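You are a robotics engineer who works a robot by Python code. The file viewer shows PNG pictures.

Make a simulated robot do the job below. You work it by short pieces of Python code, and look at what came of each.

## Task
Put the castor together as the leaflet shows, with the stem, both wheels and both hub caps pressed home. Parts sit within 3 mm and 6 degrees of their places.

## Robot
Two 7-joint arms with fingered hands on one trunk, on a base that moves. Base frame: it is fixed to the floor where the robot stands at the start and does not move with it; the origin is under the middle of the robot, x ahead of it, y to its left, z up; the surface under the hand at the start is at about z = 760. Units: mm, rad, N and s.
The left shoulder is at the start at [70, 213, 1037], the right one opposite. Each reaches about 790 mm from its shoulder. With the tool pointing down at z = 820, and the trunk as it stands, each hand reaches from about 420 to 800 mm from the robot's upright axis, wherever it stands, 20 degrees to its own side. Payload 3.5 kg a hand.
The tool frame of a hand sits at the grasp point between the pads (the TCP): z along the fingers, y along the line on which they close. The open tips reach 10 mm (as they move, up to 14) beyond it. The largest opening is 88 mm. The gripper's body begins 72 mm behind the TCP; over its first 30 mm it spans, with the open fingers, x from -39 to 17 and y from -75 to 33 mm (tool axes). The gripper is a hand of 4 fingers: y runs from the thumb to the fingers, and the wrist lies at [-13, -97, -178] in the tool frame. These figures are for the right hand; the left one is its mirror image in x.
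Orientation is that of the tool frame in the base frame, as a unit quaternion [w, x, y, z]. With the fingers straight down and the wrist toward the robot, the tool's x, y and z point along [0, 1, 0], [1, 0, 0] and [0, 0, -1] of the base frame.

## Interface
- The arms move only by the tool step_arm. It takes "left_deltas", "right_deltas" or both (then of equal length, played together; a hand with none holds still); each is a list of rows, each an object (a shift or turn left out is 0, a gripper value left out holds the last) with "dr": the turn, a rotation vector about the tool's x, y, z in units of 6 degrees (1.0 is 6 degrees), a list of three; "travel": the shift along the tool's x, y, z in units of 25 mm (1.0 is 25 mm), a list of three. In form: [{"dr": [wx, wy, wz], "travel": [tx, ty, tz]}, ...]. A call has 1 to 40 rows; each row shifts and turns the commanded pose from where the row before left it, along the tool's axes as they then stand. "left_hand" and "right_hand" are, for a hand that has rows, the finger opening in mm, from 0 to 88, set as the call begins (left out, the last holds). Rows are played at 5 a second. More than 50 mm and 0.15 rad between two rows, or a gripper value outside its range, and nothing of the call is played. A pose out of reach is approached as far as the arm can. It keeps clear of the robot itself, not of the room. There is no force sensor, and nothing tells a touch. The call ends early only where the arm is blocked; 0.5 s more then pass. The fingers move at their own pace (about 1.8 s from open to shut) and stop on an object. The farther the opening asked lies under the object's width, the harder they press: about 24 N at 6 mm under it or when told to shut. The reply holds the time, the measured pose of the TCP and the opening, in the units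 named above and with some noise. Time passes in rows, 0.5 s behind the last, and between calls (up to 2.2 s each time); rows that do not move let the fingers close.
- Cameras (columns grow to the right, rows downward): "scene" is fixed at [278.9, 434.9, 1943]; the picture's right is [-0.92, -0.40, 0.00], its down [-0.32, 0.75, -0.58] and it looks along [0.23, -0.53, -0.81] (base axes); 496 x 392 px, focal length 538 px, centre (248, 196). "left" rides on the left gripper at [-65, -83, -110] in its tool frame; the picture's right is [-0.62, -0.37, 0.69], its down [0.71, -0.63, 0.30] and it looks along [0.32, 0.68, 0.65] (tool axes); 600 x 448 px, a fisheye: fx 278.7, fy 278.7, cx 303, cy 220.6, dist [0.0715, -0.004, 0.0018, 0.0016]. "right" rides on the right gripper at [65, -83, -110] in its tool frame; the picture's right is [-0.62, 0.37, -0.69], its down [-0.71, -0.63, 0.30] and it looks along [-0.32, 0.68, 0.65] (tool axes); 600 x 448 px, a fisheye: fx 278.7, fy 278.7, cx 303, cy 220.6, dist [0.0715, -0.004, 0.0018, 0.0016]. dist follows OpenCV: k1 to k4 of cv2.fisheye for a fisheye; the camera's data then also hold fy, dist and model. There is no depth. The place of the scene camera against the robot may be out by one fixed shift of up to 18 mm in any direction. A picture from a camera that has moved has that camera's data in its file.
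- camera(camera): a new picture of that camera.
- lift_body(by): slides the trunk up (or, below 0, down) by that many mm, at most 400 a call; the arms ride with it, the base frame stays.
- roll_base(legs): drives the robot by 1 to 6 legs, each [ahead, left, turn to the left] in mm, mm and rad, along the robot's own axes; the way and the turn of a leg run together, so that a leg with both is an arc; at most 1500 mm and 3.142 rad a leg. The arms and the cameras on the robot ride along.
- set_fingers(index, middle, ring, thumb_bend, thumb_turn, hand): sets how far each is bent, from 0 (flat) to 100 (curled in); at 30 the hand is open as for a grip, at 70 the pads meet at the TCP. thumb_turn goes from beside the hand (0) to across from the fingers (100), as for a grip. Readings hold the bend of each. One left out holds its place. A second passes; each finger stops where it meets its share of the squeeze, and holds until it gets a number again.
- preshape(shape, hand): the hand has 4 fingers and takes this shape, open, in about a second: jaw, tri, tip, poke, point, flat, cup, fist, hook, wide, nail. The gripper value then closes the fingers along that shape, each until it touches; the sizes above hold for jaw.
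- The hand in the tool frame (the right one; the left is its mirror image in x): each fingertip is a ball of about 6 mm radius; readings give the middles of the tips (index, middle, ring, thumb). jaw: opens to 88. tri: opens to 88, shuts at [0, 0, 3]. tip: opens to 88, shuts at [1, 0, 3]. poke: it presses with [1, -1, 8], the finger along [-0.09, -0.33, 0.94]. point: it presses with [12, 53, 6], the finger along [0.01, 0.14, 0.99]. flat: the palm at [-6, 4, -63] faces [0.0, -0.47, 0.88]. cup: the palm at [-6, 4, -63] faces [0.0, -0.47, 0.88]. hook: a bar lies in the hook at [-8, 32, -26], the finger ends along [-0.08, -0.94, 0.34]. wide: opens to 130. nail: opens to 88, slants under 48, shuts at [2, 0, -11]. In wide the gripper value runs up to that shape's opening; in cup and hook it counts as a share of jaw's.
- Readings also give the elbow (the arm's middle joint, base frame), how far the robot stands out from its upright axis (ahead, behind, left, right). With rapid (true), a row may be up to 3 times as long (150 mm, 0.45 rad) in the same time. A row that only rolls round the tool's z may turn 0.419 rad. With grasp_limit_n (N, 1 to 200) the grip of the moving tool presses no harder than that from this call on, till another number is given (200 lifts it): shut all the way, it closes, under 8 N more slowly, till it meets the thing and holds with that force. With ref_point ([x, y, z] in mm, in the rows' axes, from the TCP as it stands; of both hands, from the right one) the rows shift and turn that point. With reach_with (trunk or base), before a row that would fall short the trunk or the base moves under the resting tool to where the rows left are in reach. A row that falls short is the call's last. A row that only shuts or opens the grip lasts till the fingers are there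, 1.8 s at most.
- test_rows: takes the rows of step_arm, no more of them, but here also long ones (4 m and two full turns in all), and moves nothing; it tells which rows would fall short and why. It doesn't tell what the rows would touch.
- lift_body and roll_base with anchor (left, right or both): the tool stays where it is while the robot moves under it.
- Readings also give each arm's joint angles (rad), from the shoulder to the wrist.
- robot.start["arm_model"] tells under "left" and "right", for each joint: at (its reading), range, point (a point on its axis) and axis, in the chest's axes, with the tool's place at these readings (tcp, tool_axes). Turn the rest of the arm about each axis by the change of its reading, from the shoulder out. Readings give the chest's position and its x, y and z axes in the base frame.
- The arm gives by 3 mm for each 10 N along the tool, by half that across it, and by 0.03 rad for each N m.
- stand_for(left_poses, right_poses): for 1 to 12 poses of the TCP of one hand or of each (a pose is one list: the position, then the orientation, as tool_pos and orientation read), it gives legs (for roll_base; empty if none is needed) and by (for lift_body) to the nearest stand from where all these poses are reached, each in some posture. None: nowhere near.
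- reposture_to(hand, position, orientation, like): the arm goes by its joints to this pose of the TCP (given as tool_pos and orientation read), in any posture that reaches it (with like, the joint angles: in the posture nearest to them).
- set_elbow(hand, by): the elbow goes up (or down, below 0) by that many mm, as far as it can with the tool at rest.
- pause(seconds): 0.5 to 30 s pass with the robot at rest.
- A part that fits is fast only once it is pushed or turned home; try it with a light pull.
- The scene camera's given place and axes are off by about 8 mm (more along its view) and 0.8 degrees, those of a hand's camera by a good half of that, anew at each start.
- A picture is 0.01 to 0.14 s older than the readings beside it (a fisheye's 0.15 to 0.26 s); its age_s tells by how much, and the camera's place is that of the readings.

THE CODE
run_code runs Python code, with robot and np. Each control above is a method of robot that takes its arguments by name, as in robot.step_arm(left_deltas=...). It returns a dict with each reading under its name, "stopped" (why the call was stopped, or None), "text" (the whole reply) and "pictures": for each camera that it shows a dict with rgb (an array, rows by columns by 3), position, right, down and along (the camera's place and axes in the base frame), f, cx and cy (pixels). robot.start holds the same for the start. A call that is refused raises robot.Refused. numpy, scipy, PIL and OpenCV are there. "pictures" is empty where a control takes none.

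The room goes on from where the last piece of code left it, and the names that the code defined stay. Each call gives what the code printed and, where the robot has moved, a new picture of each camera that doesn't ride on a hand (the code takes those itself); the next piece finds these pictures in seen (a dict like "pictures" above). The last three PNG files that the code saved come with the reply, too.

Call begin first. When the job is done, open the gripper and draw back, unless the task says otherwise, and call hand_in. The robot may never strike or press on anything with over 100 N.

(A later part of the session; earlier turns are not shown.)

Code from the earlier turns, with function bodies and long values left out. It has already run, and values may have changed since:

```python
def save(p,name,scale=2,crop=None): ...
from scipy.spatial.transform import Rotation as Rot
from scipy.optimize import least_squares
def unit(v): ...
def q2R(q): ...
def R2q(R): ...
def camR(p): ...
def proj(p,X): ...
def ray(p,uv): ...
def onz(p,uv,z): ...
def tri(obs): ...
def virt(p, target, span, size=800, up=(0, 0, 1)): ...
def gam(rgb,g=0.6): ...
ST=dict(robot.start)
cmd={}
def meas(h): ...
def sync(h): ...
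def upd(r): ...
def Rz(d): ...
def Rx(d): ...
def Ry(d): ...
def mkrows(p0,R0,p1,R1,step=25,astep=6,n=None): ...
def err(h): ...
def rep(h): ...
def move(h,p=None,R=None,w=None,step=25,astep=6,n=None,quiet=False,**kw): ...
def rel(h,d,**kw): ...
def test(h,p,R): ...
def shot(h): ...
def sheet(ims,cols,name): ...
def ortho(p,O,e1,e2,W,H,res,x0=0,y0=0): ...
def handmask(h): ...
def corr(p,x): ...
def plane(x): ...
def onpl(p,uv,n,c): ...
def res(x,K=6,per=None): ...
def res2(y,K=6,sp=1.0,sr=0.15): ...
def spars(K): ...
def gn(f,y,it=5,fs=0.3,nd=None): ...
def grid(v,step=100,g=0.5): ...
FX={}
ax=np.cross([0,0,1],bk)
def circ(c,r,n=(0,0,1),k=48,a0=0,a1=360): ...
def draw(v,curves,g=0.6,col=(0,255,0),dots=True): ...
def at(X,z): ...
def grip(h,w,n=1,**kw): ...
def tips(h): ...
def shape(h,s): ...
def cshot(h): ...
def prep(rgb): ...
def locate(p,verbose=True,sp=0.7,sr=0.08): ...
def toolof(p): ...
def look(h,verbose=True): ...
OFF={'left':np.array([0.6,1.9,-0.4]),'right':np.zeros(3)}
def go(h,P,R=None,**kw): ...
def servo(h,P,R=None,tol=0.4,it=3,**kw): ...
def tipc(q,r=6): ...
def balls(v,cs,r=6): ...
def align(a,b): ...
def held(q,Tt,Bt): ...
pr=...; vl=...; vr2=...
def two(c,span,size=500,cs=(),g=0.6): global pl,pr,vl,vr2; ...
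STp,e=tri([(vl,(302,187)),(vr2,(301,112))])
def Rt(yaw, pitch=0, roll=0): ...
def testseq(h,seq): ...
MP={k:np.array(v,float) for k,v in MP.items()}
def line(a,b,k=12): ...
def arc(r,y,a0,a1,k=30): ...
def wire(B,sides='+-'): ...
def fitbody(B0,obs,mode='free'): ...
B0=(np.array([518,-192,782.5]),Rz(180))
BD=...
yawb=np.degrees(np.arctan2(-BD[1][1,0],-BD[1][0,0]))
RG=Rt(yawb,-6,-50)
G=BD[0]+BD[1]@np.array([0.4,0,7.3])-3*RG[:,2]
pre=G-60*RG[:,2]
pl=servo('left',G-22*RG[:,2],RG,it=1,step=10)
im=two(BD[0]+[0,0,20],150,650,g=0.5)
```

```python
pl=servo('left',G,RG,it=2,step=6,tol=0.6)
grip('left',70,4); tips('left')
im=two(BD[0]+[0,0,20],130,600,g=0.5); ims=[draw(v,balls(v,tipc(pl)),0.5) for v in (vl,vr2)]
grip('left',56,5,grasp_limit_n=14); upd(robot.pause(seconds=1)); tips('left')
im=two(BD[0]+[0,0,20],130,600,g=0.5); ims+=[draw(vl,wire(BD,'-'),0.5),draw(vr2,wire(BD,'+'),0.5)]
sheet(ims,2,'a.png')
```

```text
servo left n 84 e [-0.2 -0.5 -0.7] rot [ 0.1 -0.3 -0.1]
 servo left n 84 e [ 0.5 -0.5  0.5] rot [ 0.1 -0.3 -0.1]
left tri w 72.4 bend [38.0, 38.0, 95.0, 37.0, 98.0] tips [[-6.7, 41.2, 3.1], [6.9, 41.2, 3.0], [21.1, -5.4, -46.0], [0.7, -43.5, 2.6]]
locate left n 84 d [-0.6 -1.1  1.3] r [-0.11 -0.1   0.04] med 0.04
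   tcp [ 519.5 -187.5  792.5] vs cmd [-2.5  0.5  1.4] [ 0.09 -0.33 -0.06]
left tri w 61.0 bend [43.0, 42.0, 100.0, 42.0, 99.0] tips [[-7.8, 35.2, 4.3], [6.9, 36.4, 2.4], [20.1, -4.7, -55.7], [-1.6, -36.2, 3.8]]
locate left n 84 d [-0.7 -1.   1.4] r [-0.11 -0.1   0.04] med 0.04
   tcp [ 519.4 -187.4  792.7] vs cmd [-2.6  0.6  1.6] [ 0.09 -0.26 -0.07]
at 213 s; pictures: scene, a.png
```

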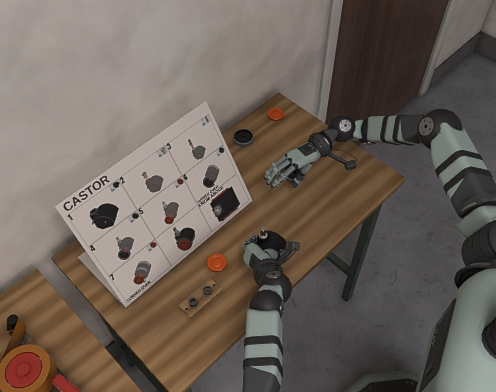

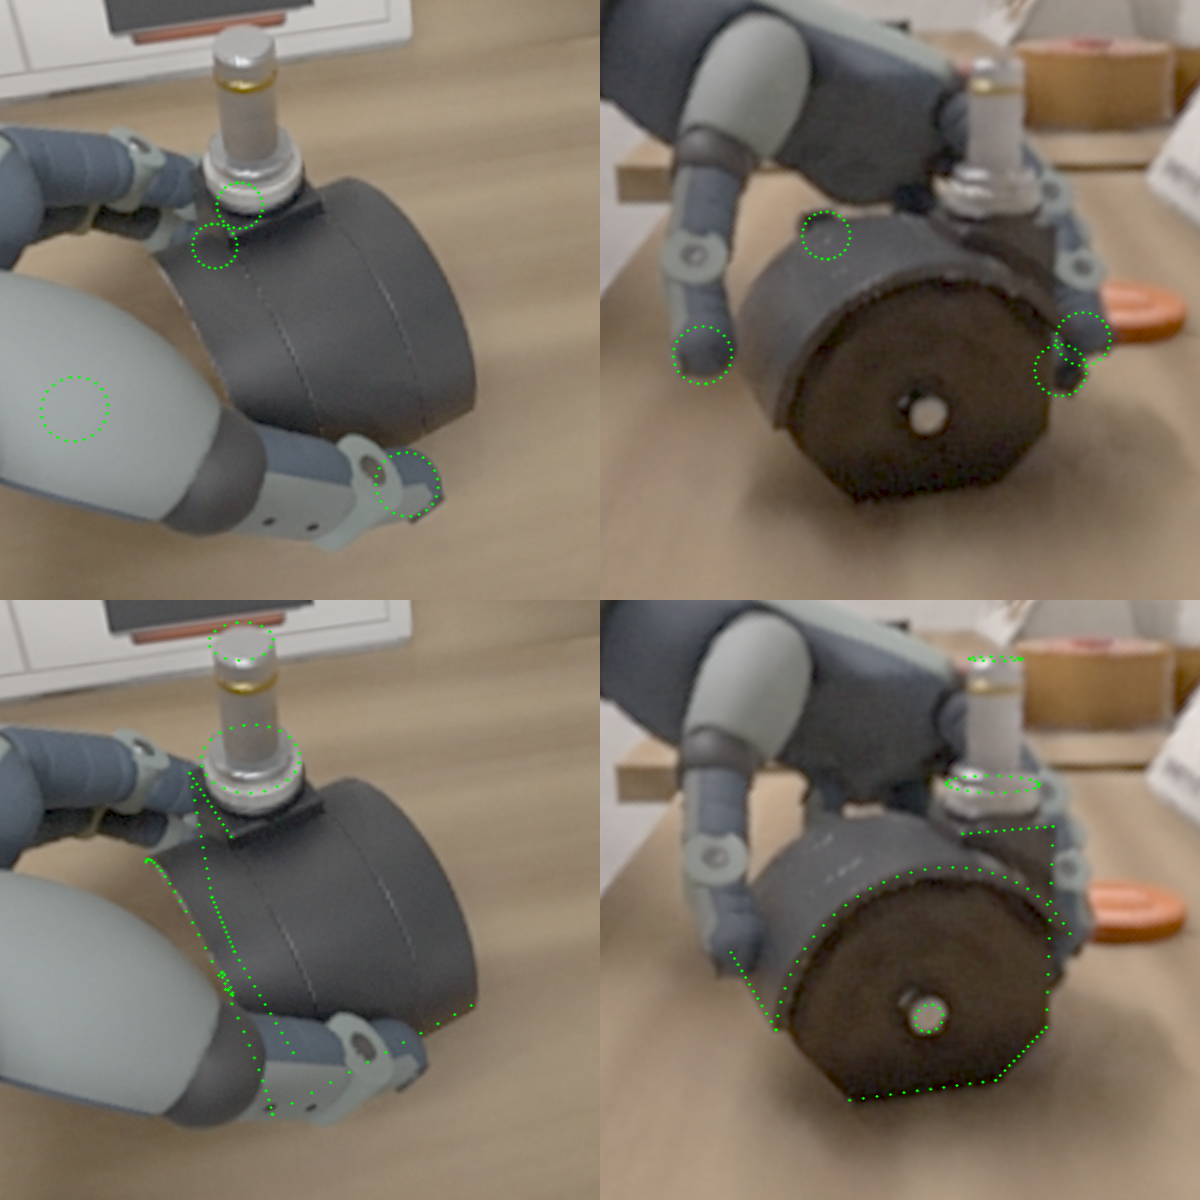

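```python
tp,tR=pl['tcp']; BH=(tR.T@(BD[0]-tp),tR.T@BD[1])
def inhand(q): tp,tR=q['tcp']; return tp+tR@BH[0],tR@BH[1]
def toolfor(B): R=B[1]@BH[1].T; return B[0]-R@BH[0],R
U=unit(at(FX['scrL']-FX['scrR'],0)); W=np.cross(U,[0,0,1]); print(U,W)
PIN=at(FX['corner']+8*U+8*W,766.5)
def lying(az,up=-1):
    bz=np.array([np.cos(np.radians(az)),np.sin(np.radians(az)),0]); by=np.array([0,0,up*1.]); return np.stack([np.cross(by,bz),by,bz],1)
RB=lying(-131,-1)
Pt,Rtool=toolfor((at(PIN,786.5),RB)); print(Pt,Rtool[:,2])
rel('left',(0,0,15),step=4); upd(robot.pause(seconds=0.5)); tips('left')
im=two(BD[0]+[0,0,30],130,600,g=0.5); B=inhand(pl); ims=[draw(vl,wire(B,'-'),0.5),draw(vr2,wire(B,'+'),0.5)]
ok=testseq('left',[((540,-120,860),cmd['left'][1]),(Pt+[0,0,60],Rtool),(Pt,Rtool)])
sheet(ims,2,'a.png')
```

```text
[0.356 0.935 0.   ] [ 0.935 -0.356  0.   ]
[585.061 -50.242 788.42 ] [ 0.371  0.527 -0.765]
left t 214.3 pos [ 521.5 -184.9  807.3] err [-0.4  3.1  1.2] [ 0.2 -0.2 -0.2] w 61.0 stop None
left tri w 61.0 bend [43.0, 42.0, 100.0, 42.0, 99.0] tips [[-7.8, 35.2, 4.3], [6.9, 36.4, 2.4], [20.1, -4.7, -55.7], [-0.3, -36.6, 2.8]]
locate left n 91 d [ 0.1 -0.8  0.7] r [-0.02 -0.1   0.08] med 0.03
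   tcp [ 520.6 -187.3  808.2] vs cmd [-1.4  0.7  2.1] [ 0.09 -0.33 -0.1 ]
[2, 14, 16] every row is in reach
at 215 s; pictures: scene, a.png
```

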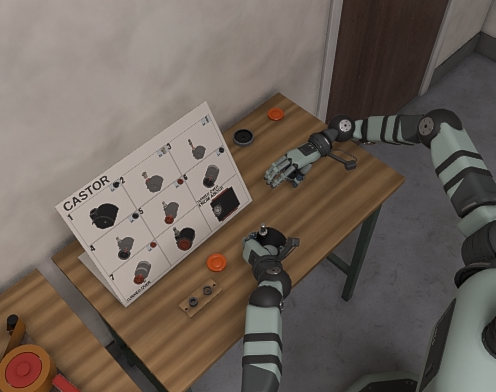

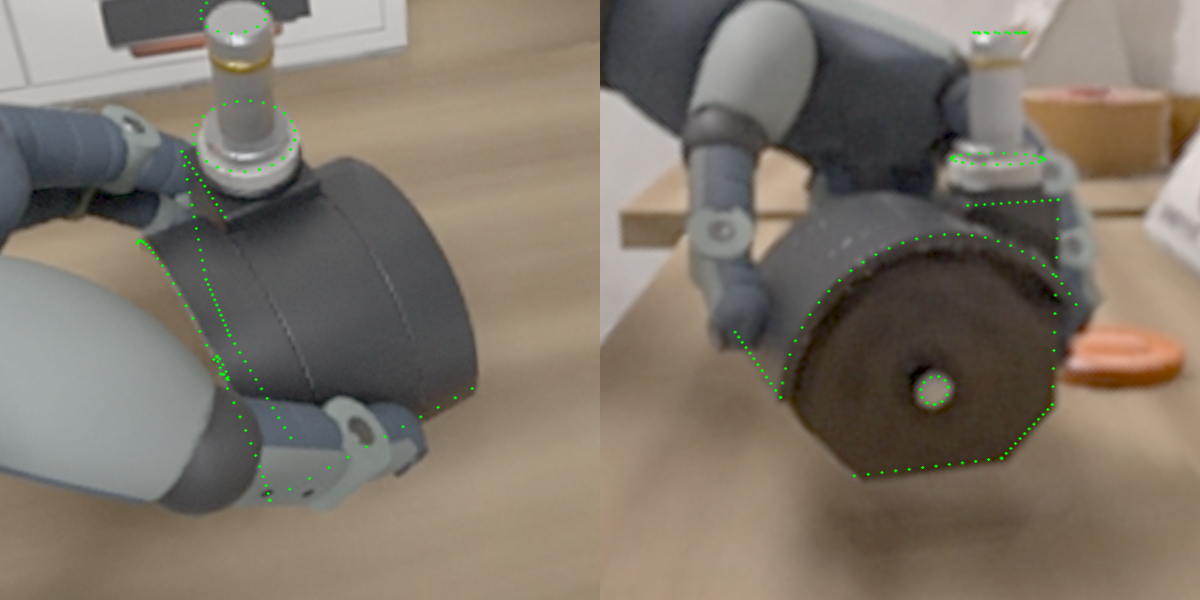

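```python
move('left',(545,-120,850),step=10)
go('left',Pt+[0,0,55],Rtool,step=10,astep=4)
pl=servo('left',Pt+[0,0,22],Rtool,it=1,step=8); tips('left')
c=at(PIN,800)
im=two(c,150,700,g=0.5); B=inhand(pl)
sheet([draw(vl,wire(B,'-'),0.5),draw(vr2,wire(B,'+-'),0.5),grid(vl),grid(vr2)],2,'a.png'); save(pr,'b.png',1.5)
```

```text
left t 217.0 pos [ 543.  -116.4  853.5] err [-2.   3.6  3.5] [ 0.2 -0.4 -0.1] w 61.0 stop None
left t 222.1 pos [586.9 -48.7 844.6] err [-1.1  2.5  2.2] [-0.2  0.   0.1] w 61.0 stop None
 servo left n 76 e [1.4 2.2 0.8] rot [-0.  -0.1  0.2]
left tri w 61.0 bend [43.0, 42.0, 100.0, 42.0, 99.0] tips [[-7.8, 35.2, 4.3], [6.9, 36.4, 2.4], [20.1, -4.7, -55.7], [-0.3, -36.6, 2.8]]
locate left n 76 d [ 0.7 -0.2  1.4] r [-0.03  0.08  0.1 ] med 0.03
   tcp [586.4 -48.  811.2] vs cmd [-1.6  3.2  1.8] [-0.01 -0.09  0.17]
at 224 s; pictures: scene, a.png, b.png
```

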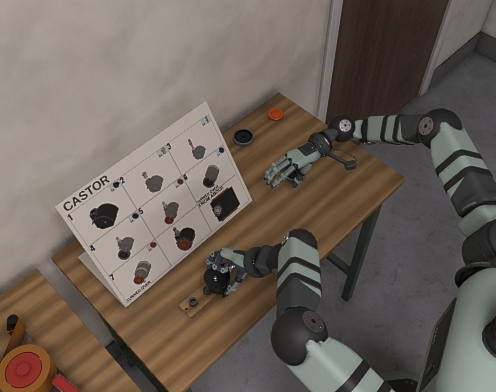

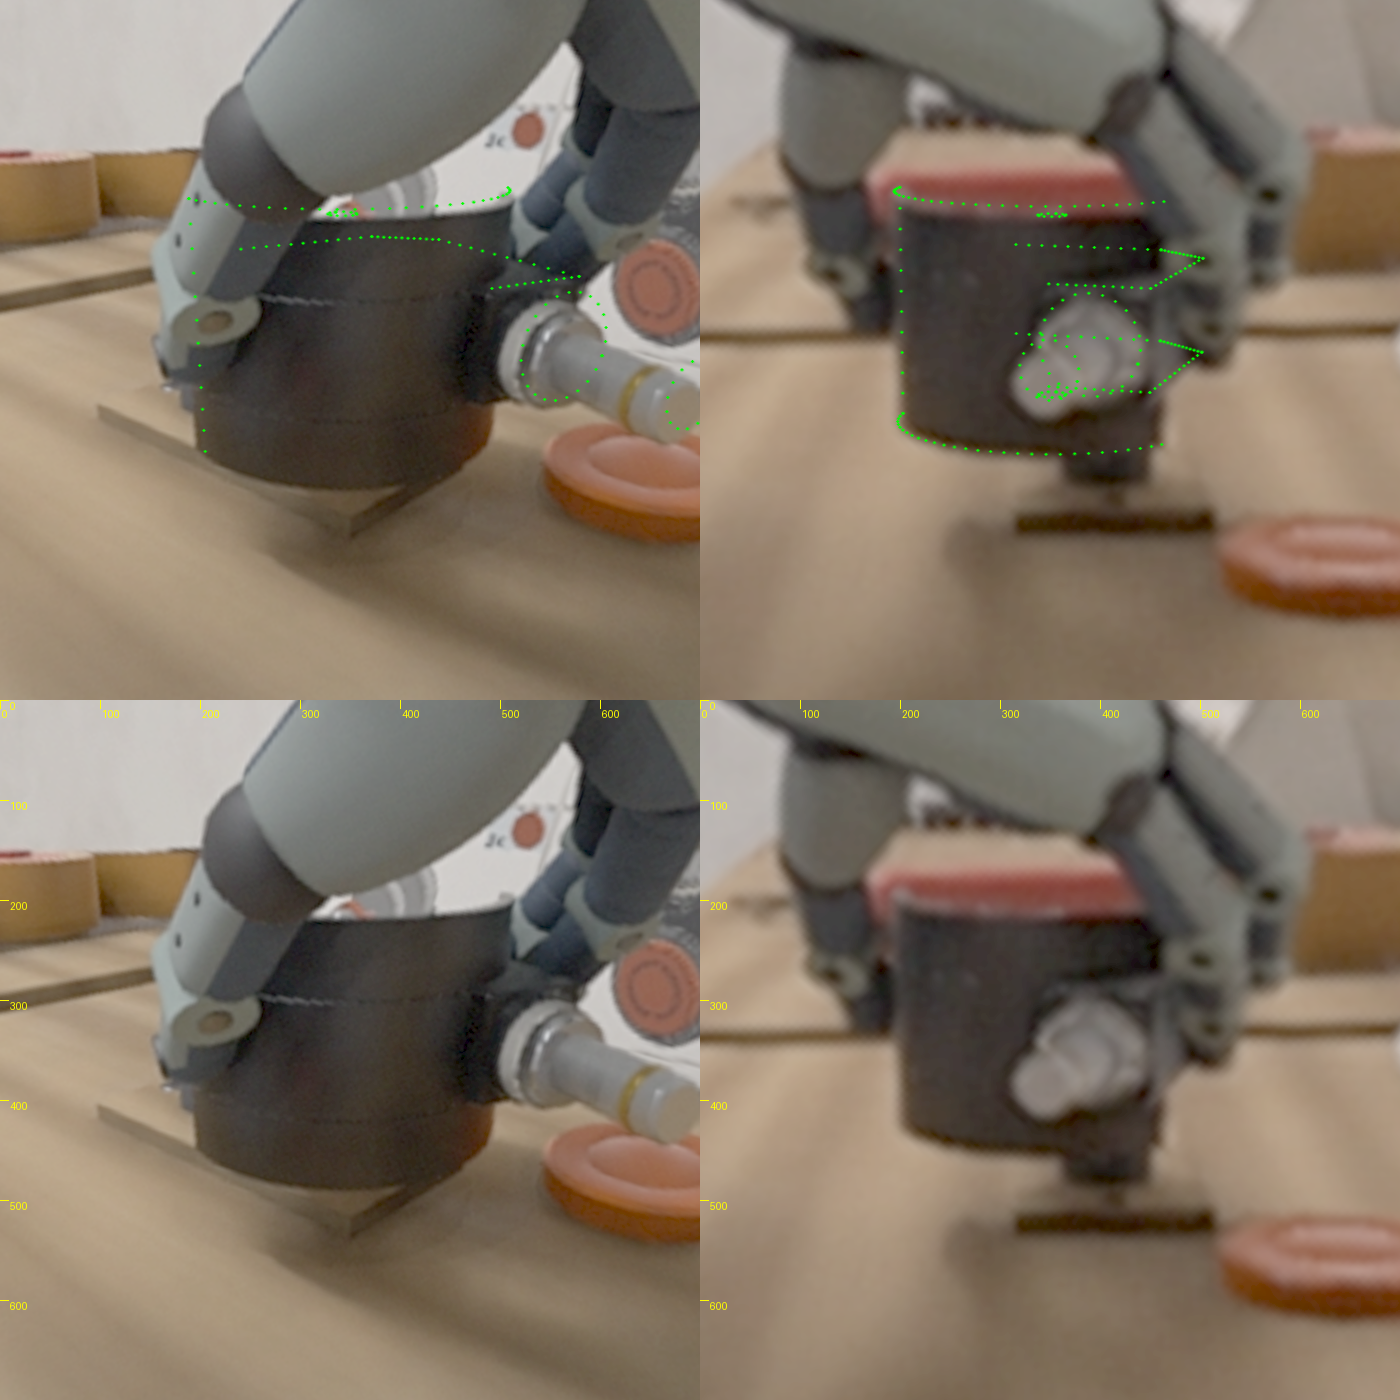

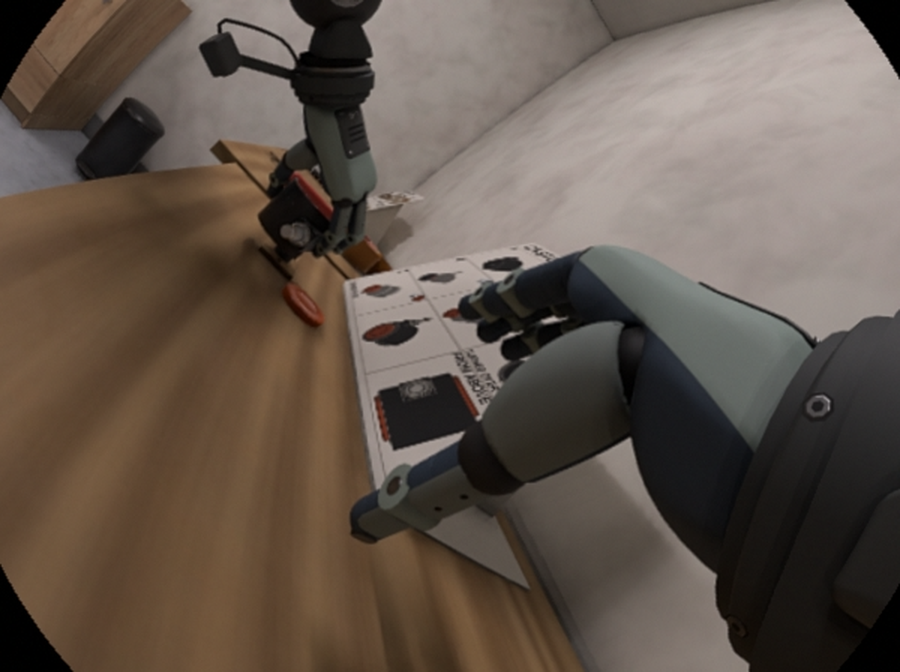

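```python
pl=servo('left',Pt+[0,0,5],Rtool,it=2,step=5,tol=0.7)
rel('left',(0,0,-5.5),step=1.5); upd(robot.pause(seconds=0.5)); tips('left')
c=at(PIN,785)
im=two(c,140,600,g=0.5); ims=[grid(vl),grid(vr2)]
grip('left',80,4); upd(robot.pause(seconds=0.5)); tips('left')
im=two(c,140,600,g=0.5); ims+=[grid(vl),grid(vr2)]
sheet(ims,2,'a.png')
```

```text
servo left n 74 e [-0.4 -0.9  0.5] rot [-0.  -0.1  0.2]
 servo left n 75 e [ 0.1  0.1 -0.6] rot [-0.  -0.1  0.2]
left t 227.7 pos [584.4 -50.4 788.9] err [-2.6  2.2  3.3] [-0.  -0.4  0.1] w 59.4 stop None
left tri w 59.2 bend [43.0, 42.0, 100.0, 44.0, 99.0] tips [[-7.7, 34.9, 4.1], [7.1, 36.9, 3.2], [20.1, -4.7, -55.7], [-0.3, -36.2, 3.2]]
locate left n 75 d [0.6 0.3 0.7] r [ 0.05 -0.05  0.05] med 0.03
   tcp [585.  -49.4 788.7] vs cmd [-2.   3.2  3.1] [-0.04 -0.19  0.21]
left tri w 80.2 bend [34.0, 33.0, 95.0, 33.0, 98.0] tips [[-7.2, 45.5, 2.3], [7.4, 45.9, 3.5], [21.2, -5.9, -47.1], [-0.3, -47.1, 2.1]]
locate left n 75 d [ 0.3 -0.5 -0.1] r [0.02 0.15 0.  ] med 0.03
   tcp [584.9 -49.3 787.4] vs cmd [-2.1  3.3  1.8] [-0.05 -0.1   0.21]
at 231 s; pictures: scene, a.png
```

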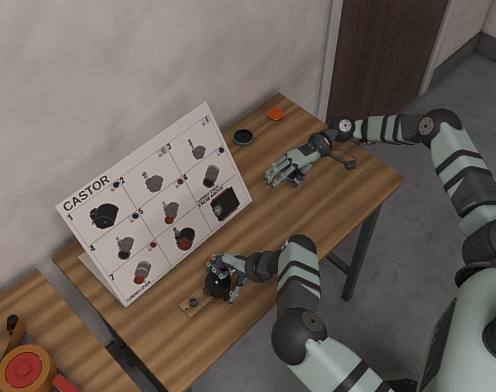

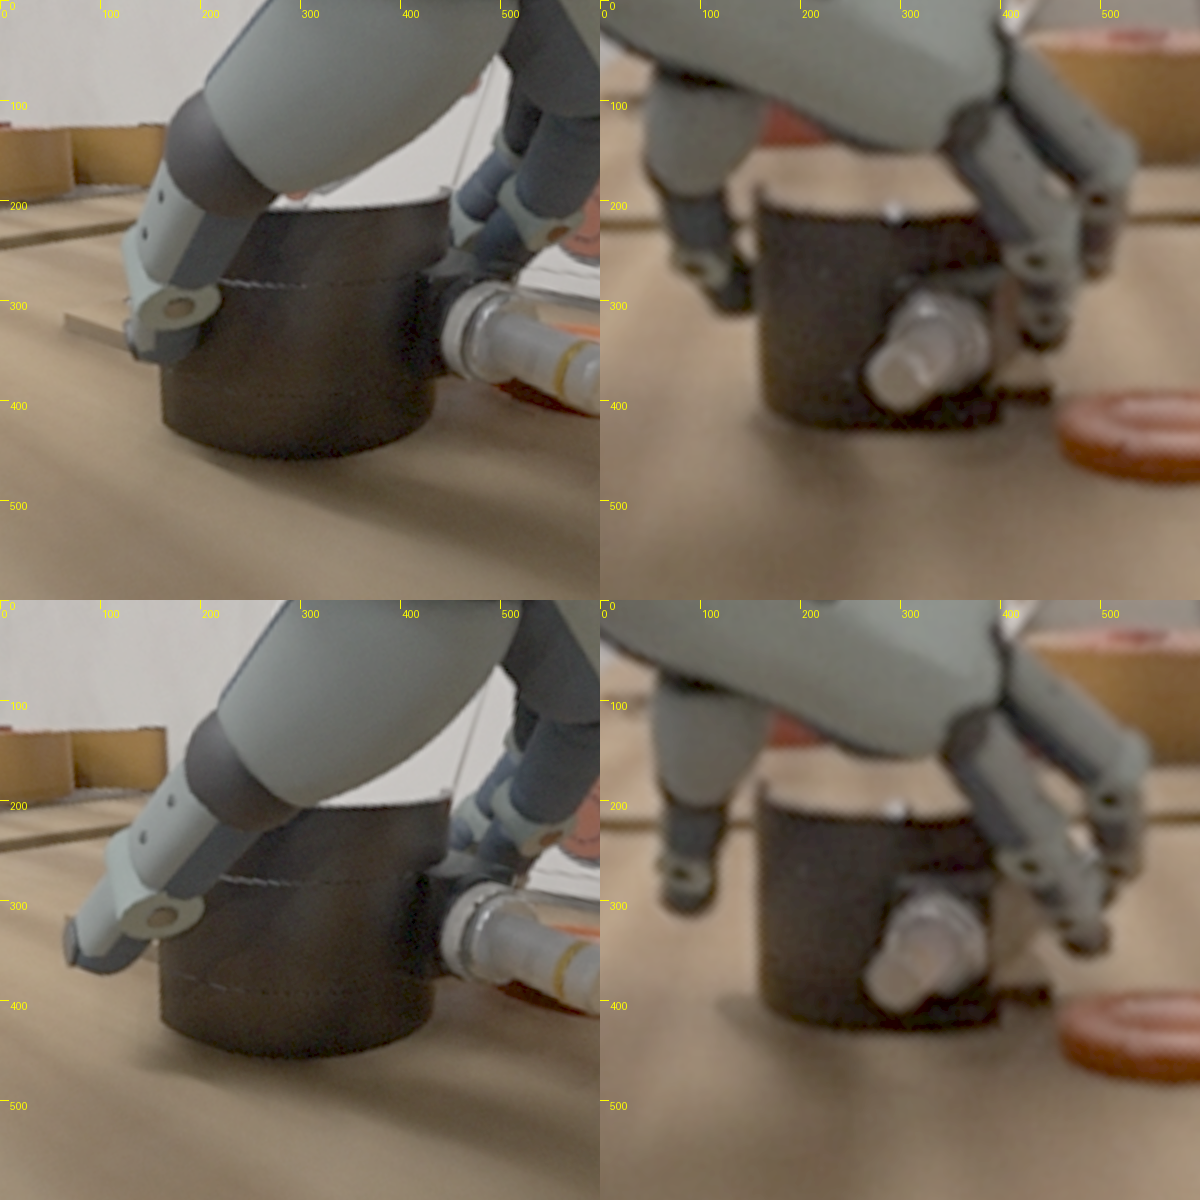

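```python
rel('left',-20*Rtool[:,2]+[0,0,35],step=8)
move('left',(575,-30,880),Rt(-35,0,0))
upd(robot.pause(seconds=0.5)); p1=look('left')
move('left',(560,40,850),Rt(-60,30,0))
upd(robot.pause(seconds=0.5)); p2=look('left')
v1=virt(p1,at(PIN,790),130,700); v2=virt(p2,at(PIN,785),130,700)
sheet([grid(v1,g=0.45),grid(v2,g=0.45)],2,'a.png')
```

```text
left t 232.4 pos [578.3 -61.6 836.6] err [-1.3  1.5  0.7] [-0.1 -0.2  0.1] w 80.2 stop None
left t 234.3 pos [572.5 -27.4 881.6] err [-2.5  2.6  1.6] [-0.2 -0.1 -0.1] w 80.2 stop None
locate left n 103 d [-2.   0.3  0.5] r [-0.01 -0.04 -0.05] med 0.03
   tcp [572.5 -27.5 881. ] vs cmd [-2.5  2.5  1. ] [-0.17 -0.21 -0.06]
left t 236.7 pos [557.1  43.4 853.4] err [-2.9  3.4  3.4] [-0.2 -0.4  0.2] w 80.2 stop None
locate left n 76 d [-0.   0.6 -0.8] r [ 0.16 -0.01  0.01] med 0.05
   tcp [557.3  43.8 853.1] vs cmd [-2.7  3.8  3.1] [ 0.02 -0.25  0.2 ]
at 237 s; pictures: scene, a.png
```

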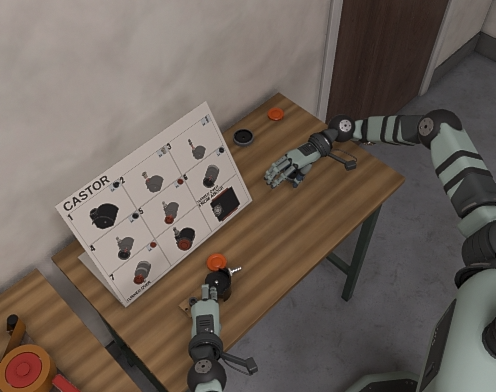

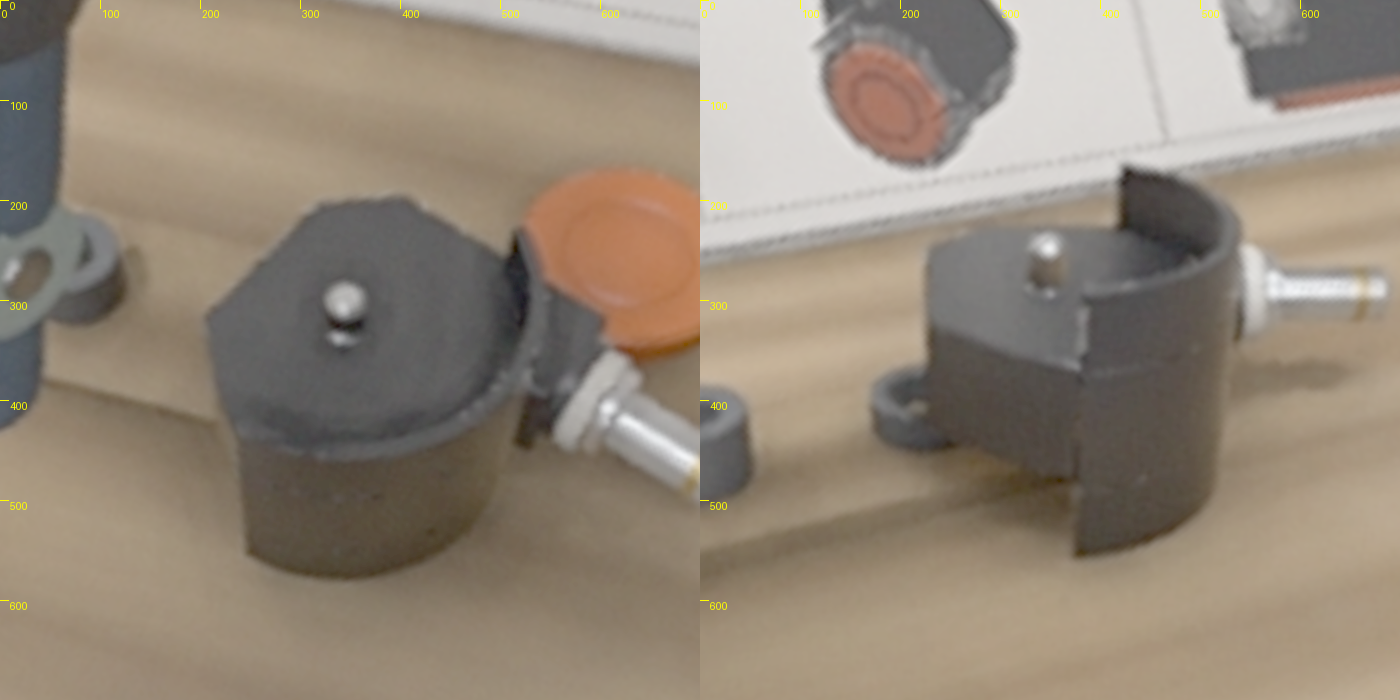

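```python
B0=(at(PIN,786.5),RB)
BD=fitbody(B0,[(v1,'pin-',(345,300)),(v1,'hoodB-',(236,437)),(v1,'hoodB+',(247,553)),(v1,'botB-',(206,318)),(v1,'botF-',(324,203)),(v1,'chamF-',(407,196)),(v1,'hoodF-',(525,228)),
 (v2,'pin-',(346,244)),(v2,'hoodB-',(384,296)),(v2,'hoodB+',(375,556)),(v2,'hoodF-',(427,166)),(v2,'stem',(682,293)),(v2,'botB-',(228,323))],'free')
PT,e=tri([(v1,(345,300)),(v2,(346,244))]); print(PT,e, BD[0]+BD[1]@MP['pin-'])
sheet([draw(v1,wire(BD,'-'),0.45),draw(v2,wire(BD,'-+'),0.45)],2,'a.png')
w1=FX['w1']
for yaw in [-20,0,20,40]:
    print(yaw); testseq('right',[((545,-400,880),Rt(yaw)),(at(w1,773),Rt(yaw))])
for yaw in [-20,0,20,40,60]:
    print(yaw); testseq('right',[((560,-300,900),Rt(20)),(at(PT,880),Rt(yaw)),(at(PT,810),Rt(yaw))])
upd(robot.pause(seconds=0.5));
```

```text
body [591.9 -41.5 787.2] bx [-0.738  0.675 -0.005] by [ 0.03   0.025 -0.999] bz [-0.675 -0.737 -0.039] res [0.4 1.8 1.  0.4 0.7 0.3 0.6 0.3 0.2 0.8 0.9 1.4 0.7]
[591.236 -41.716 806.538] [0.16, 0.16] [591.344 -42.033 806.655]
-20
[11, 14] every row is in reach
0
[9, 12] every row is in reach
20
[7, 10] every row is in reach
40
[6, 9] every row is in reach
-20
[7, 13, 15] every row is in reach
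0
[7, 13, 15] every row is in reach
20
[7, 13, 15] every row is in reach
40
[7, 13, 15] every row is in reach
60
[7, 13, 15] every row is in reach
at 238 s; pictures: scene, a.png
```

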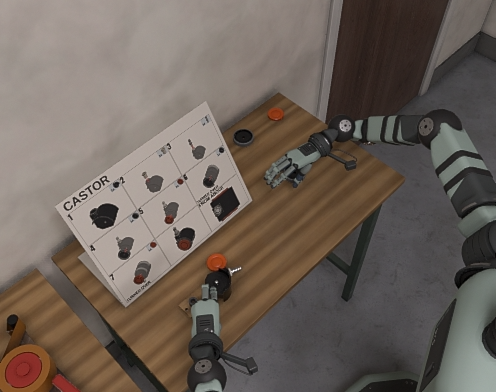

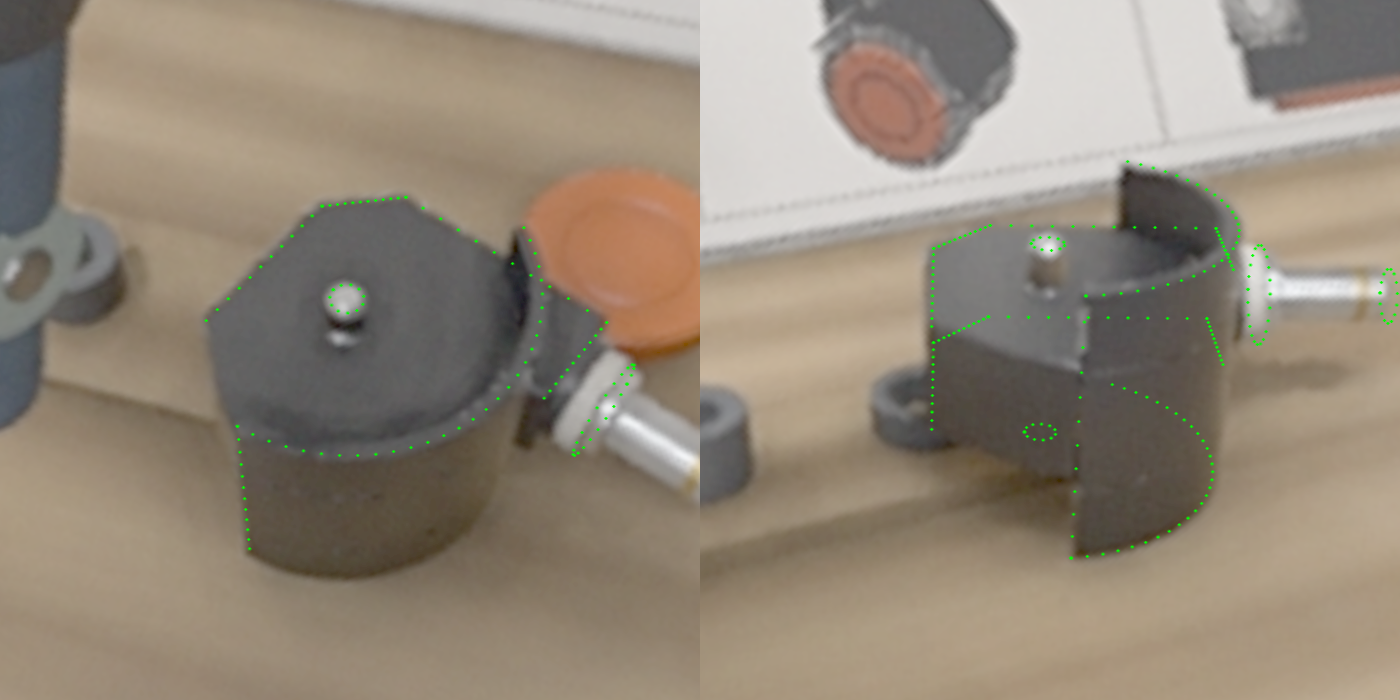

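```python
print('right at -49'); testseq('right',[((560,-300,900),Rt(0)),(at(PT,880),Rt(-49)),(at(PT,810),Rt(-49))])
for yaw in [-50,-65]:
    print('left at wheel',yaw); testseq('left',[((560,0,900),Rt(-50)),(at(w1,860),Rt(yaw)),(at(w1,773),Rt(yaw))])
print(ST['stands out'],ST['robot x, y, heading'])
```

```text
right at -49
[9, 15, 17] every row is in reach
left at wheel -50
[4, 13, 15] left hand would fall short: row 9, 10, 11, 12, 13 (row 9: the arm would meet the robot's body; short by 26.0 mm and 0.0 rad; no clear posture reaches the last pose from here; it does with the base 0.0 mm ahead and -300.0 to the left; with reach_with the robot looks for a place from which the rows are in reach)
left at wheel -65
[4, 13, 15] left hand would fall short: row 9, 10, 11, 12, 13 (row 9: the arm would meet the robot's body; short by 26.0 mm and 0.017 rad; no clear posture reaches the last pose from here; it does with the base 0.0 mm ahead and -300.0 to the left; with reach_with the robot looks for a place from which the rows are in reach)
[595.0, 265.0, 482.0, 591.0] [-0.8, 4.6, 0.001]
at 238 s; pictures: scene
```

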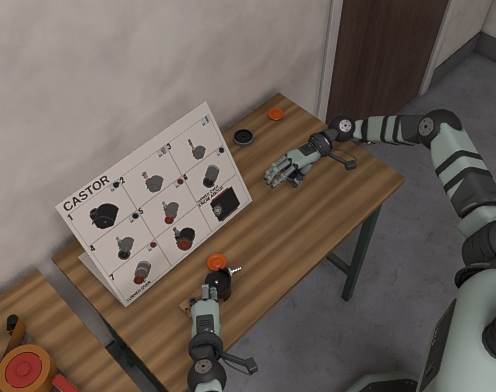

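```python
testseq('left',[((560,150,860),Rt(-70,35))])
move('left',(560,150,860),Rt(-70,35))
move('right',(545,-380,890),Rt(20,10)); shape('right','tri'); grip('right',80,2,grasp_limit_n=14)
RW=Rt(0)
OFF['right']=np.array([0.5,0,1.])
pr=servo('right',at(w1,830),RW,it=2); tips('right')
def wheelc(c,a=(0,0,1)):
    a=unit(a); c=np.array(c,float)  # c: centre of the inner (bottom) face
    return [circ(c,30,a),circ(c+13.3*a,29.3,a),circ(c+8.5*a,3.2,a,16)]
v=virt(pr,at(w1,775),130,700)
sheet([draw(v,wheelc(at(w1,761.5))+balls(v,tipc(pr)),0.5)],1,'a.png')
```

```text
[3] every row is in reach
left t 239.1 pos [556.9 153.3 861.9] err [-3.1  3.3  1.9] [-0.1  0.   0. ] w 80.2 stop None
right t 241.4 pos [ 544.3 -379.5  891.8] err [-0.7  0.5  1.8] [-0.3 -0.2 -0.1] w 87.9 stop None
 servo right n 3 e [-0.6 -1.2  0.8] rot [-0.5 -0.   0.1]
 servo right n 3 e [-0.9 -0.2  1.2] rot [-0.5  0.   0. ]
right tri w 82.6 bend [34.0, 34.0, 95.0, 32.0, 97.0] tips [[6.9, 43.4, 4.2], [-7.3, 45.5, 2.7], [-21.2, -6.3, -46.9], [0.3, -47.2, 2.6]]
at 247 s; pictures: scene, a.png
```

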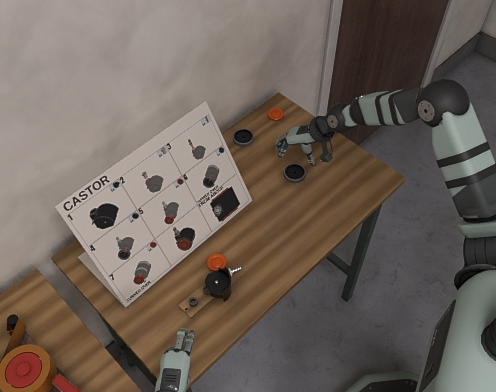

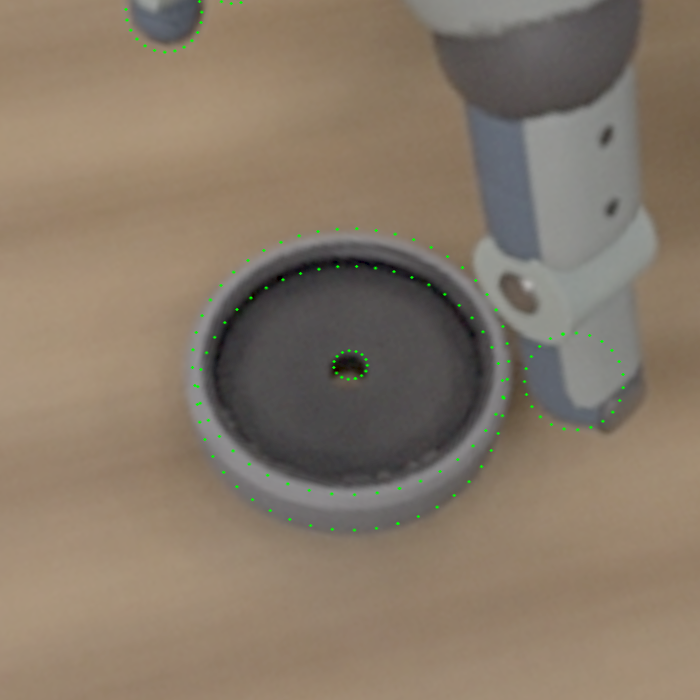

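```python
grip('right',74,2)
pr=servo('right',at(w1,790)-RW@[0,0.35,0],RW,it=1,step=10)
pr=servo('right',at(w1,773.5)-RW@[0,0.35,0],RW,it=2,step=5,tol=0.8); tips('right')
v=virt(pr,at(w1,772),110,550); ims=[draw(v,wheelc(at(w1,761.5))+balls(v,tipc(pr)),0.5)]
grip('right',64,4); grip('right',53,4,grasp_limit_n=14); upd(robot.pause(seconds=0.5)); tips('right')
pr=look('right'); v=virt(pr,at(w1,772),110,550); ims+=[draw(v,wheelc(at(w1,761.5)),0.5)]
tp,tR=pr['tcp']; Wt=tR.T@(at(w1,761.5)-tp); Wa=tR.T@np.array([0,0,1.]); print(Wt)
rel('right',(0,0,30),step=6); upd(robot.pause(seconds=0.5)); tips('right')
pr=look('right'); tp,tR=pr['tcp']; v=virt(pr,tp,110,550); ims+=[draw(v,wheelc(tp+tR@Wt,tR@Wa),0.5)]
sheet(ims,3,'a.png')
```

```text
servo right n 0 e [ 0.5  1.4 -0.7] rot [-0.5 -0.1  0.1]
 servo right n 0 e [ 0.  -1.4 -1.9] rot [-0.5  0.   0.1]
 servo right n 0 e [-0.6  0.4  1.5] rot [-0.4 -0.  -0. ]
right tri w 74.2 bend [36.0, 36.0, 95.0, 37.0, 98.0] tips [[7.7, 43.1, 4.1], [-6.9, 42.8, 4.7], [-21.0, -6.0, -45.3], [-0.4, -44.8, 1.6]]
right tri w 54.5 bend [45.0, 45.0, 100.0, 45.0, 100.0] tips [[7.1, 33.1, 2.9], [-7.1, 33.5, 2.9], [-20.9, -3.8, -54.4], [-0.4, -33.6, 2.6]]
locate right n 0 none
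   tcp [ 552.2 -439.6  774.9] vs cmd [-0.8 -1.1  1.6] [-0.4  -0.01 -0.02]
[-0.262  0.979 13.4  ]
right t 258.0 pos [ 553.3 -439.2  804.4] err [ 0.3 -0.7  1.1] [-0.5  0.   0. ] w 54.5 stop None
right tri w 54.5 bend [45.0, 45.0, 100.0, 45.0, 100.0] tips [[7.1, 33.1, 2.9], [-7.1, 33.5, 2.9], [-20.9, -3.8, -54.4], [-0.4, -33.6, 2.6]]
locate right n 2 none
   tcp [ 553.6 -438.5  803.3] vs cmd [0.6 0.  0.1] [-0.45 -0.06  0.11]
at 258 s; pictures: scene, a.png
```

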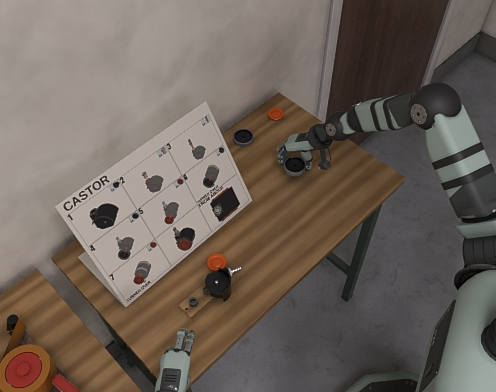

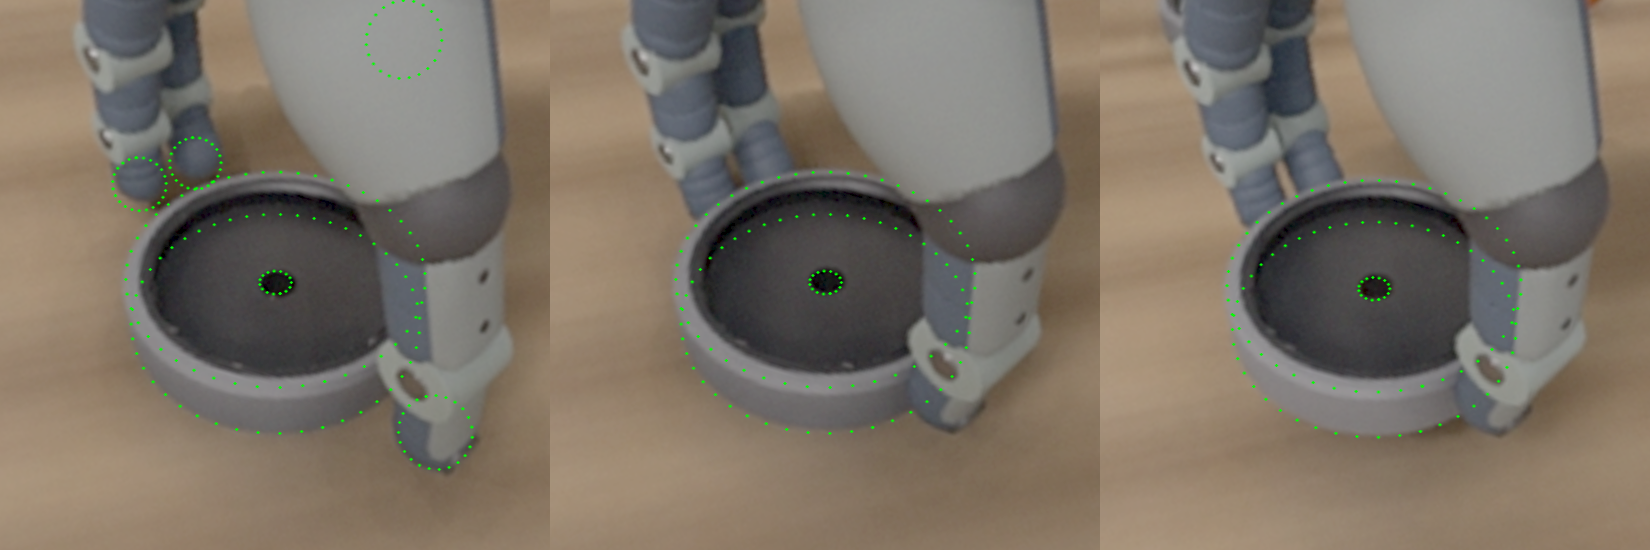

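```python
AX=-BD[1][:,1]; PT=np.array([591.3,-41.85,806.6])
RW=Rt(-49)
move('right',(550,-400,880),step=12)
testseq('right',[((540,-200,890),Rt(-10)),(at(PT,870),RW),(at(PT,812),RW)])
move('right',(540,-200,890),Rt(-10),step=15)
move('right',at(PT,870),RW,step=15,astep=4)
pr=servo('right',at(PT,845),RW,it=2,step=8,tol=0.7); tips('right')
pl=look('left'); tp,tR=pr['tcp']; Wc=tp+tR@Wt
vl=virt(pl,at(PT,822),110,700); vr2=virt(pr,at(PT,822),110,700)
cs=wheelc(Wc,tR@Wa)+[circ(PT,3,k=12)]
sheet([draw(vl,cs,0.5),draw(vr2,cs,0.5),grid(vl),grid(vr2)],2,'a.png'); save(pl,'b.png',1.5)
```

```text
right t 260.7 pos [ 549.8 -399.6  880.3] err [-0.2  0.4  0.3] [-0.5  0.   0.2] w 54.5 stop None
[5, 10, 12] every row is in reach
right t 265.9 pos [ 539.3 -199.4  890.9] err [-0.7  0.6  0.9] [-0.2 -0.1  0. ] w 53.7 stop None
right t 269.8 pos [591.9 -41.7 868.6] err [ 0.6  0.1 -1.4] [-0.2 -0.2  0.1] w 53.6 stop None
 servo right n 88 e [ 1.5  2.5 -1.5] rot [-0.2  0.   0.1]
 servo right n 89 e [-0.1 -0.1 -0.4] rot [-0.2  0.   0.1]
right tri w 55.0 bend [45.0, 45.0, 100.0, 45.0, 99.0] tips [[8.5, 33.1, 4.5], [-7.9, 32.4, 2.5], [-21.2, -1.8, -55.6], [-0.4, -33.8, 2.9]]
locate left n 47 d [0.1 0.4 1. ] r [-0.02 -0.1   0.01] med 0.06
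   tcp [556.6 155.2 861.5] vs cmd [-3.4  5.2  1.5] [-0.03  0.01  0.14]
at 273 s; pictures: scene, a.png, b.png
```

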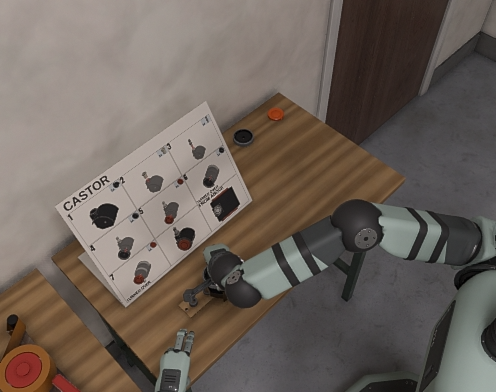

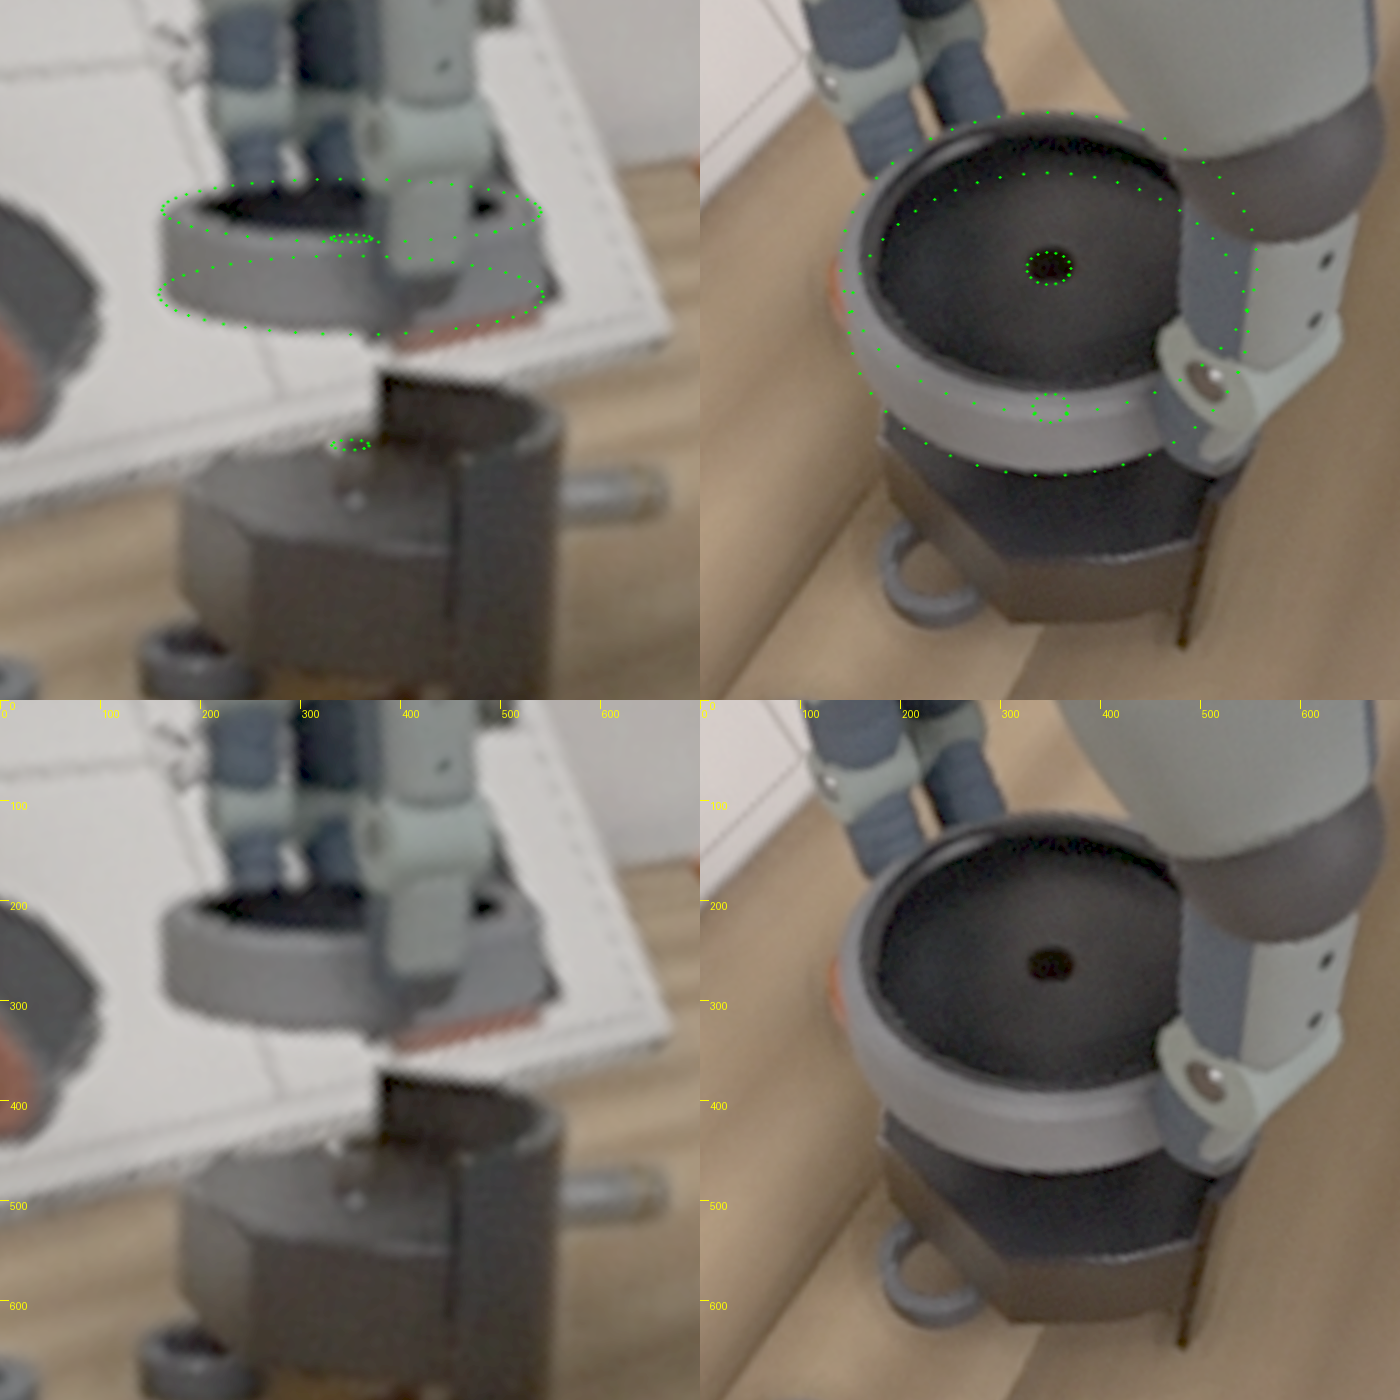

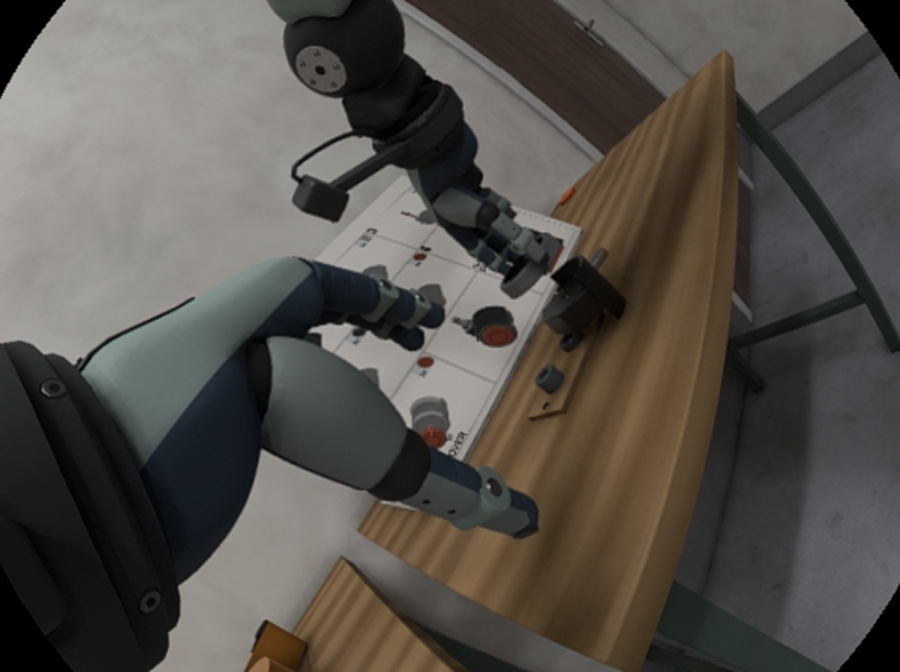

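```python
Hc=onpl(vr2,np.array([351,264.]),np.array([0,0,1.]),Wc+[0,0,8.8]); print(Hc-(Wc+[0,0,8.5]))
Wt=tR.T@(Hc-[0,0,8.5]-tp)
A=align(tR@Wa,AX); Rn=A@cmd['right'][1]; Ra=A@tR
def wview(span=100,size=600):
    global pl,pr,vl,vr2,Wc
    pl=look('left',False); pr=look('right'); tp,tR=pr['tcp']; Wc=tp+tR@Wt; print('wheel-pin',(Wc-PT).round(1))
    vl=virt(pl,at(PT,803),span,size); vr2=virt(pr,at(PT,803),span,size)
    cs=wheelc(Wc,tR@Wa)[::2]+wire(BD,'-')[4:]
    return np.vstack([draw(vl,cs,0.5),draw(vr2,cs,0.5)])
pr=servo('right',PT+8*AX-Ra@Wt,Rn,it=3,step=6,astep=2); ims=[wview()]
pr=servo('right',PT+1.5*AX-Ra@Wt,Rn,it=2,step=2); ims+=[wview()]; tips('right')
sheet(ims,2,'a.png')
```

```text
[-0.366 -0.519  0.3  ]
 servo right n 83 e [-1.4 -0.8 -0.7] rot [-0.1 -0.1  0.1]
 servo right n 85 e [ 0.3 -0.2  0.3] rot [-0.2 -0.1  0.1]
locate right n 85 d [0.5 0.8 0.3] r [ 0.02  0.07 -0.02] med 0.04
   tcp [590.9 -41.1 828. ] vs cmd [-0.3  0.3 -0.4] [-0.16 -0.08  0.1 ]
wheel-pin [ 0.1 -0.4  8.2]
 servo right n 82 e [0.4 0.5 0.2] rot [-0.2 -0.   0.1]
 servo right n 82 e [0.4 0.5 0.2] rot [-0.2 -0.   0. ]
locate right n 82 d [0.2 1.4 0.5] r [0.06 0.04 0.12] med 0.03
   tcp [591.2 -40.2 821.4] vs cmd [ 0.2  1.6 -0.3] [-0.16 -0.05  0.05]
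wheel-pin [0.3 0.5 1.7]
right tri w 54.3 bend [45.0, 45.0, 100.0, 46.0, 100.0] tips [[7.0, 32.6, 2.9], [-8.6, 33.9, 3.9], [-22.0, -3.8, -54.6], [-0.4, -33.8, 2.9]]
at 278 s; pictures: scene, a.png
```

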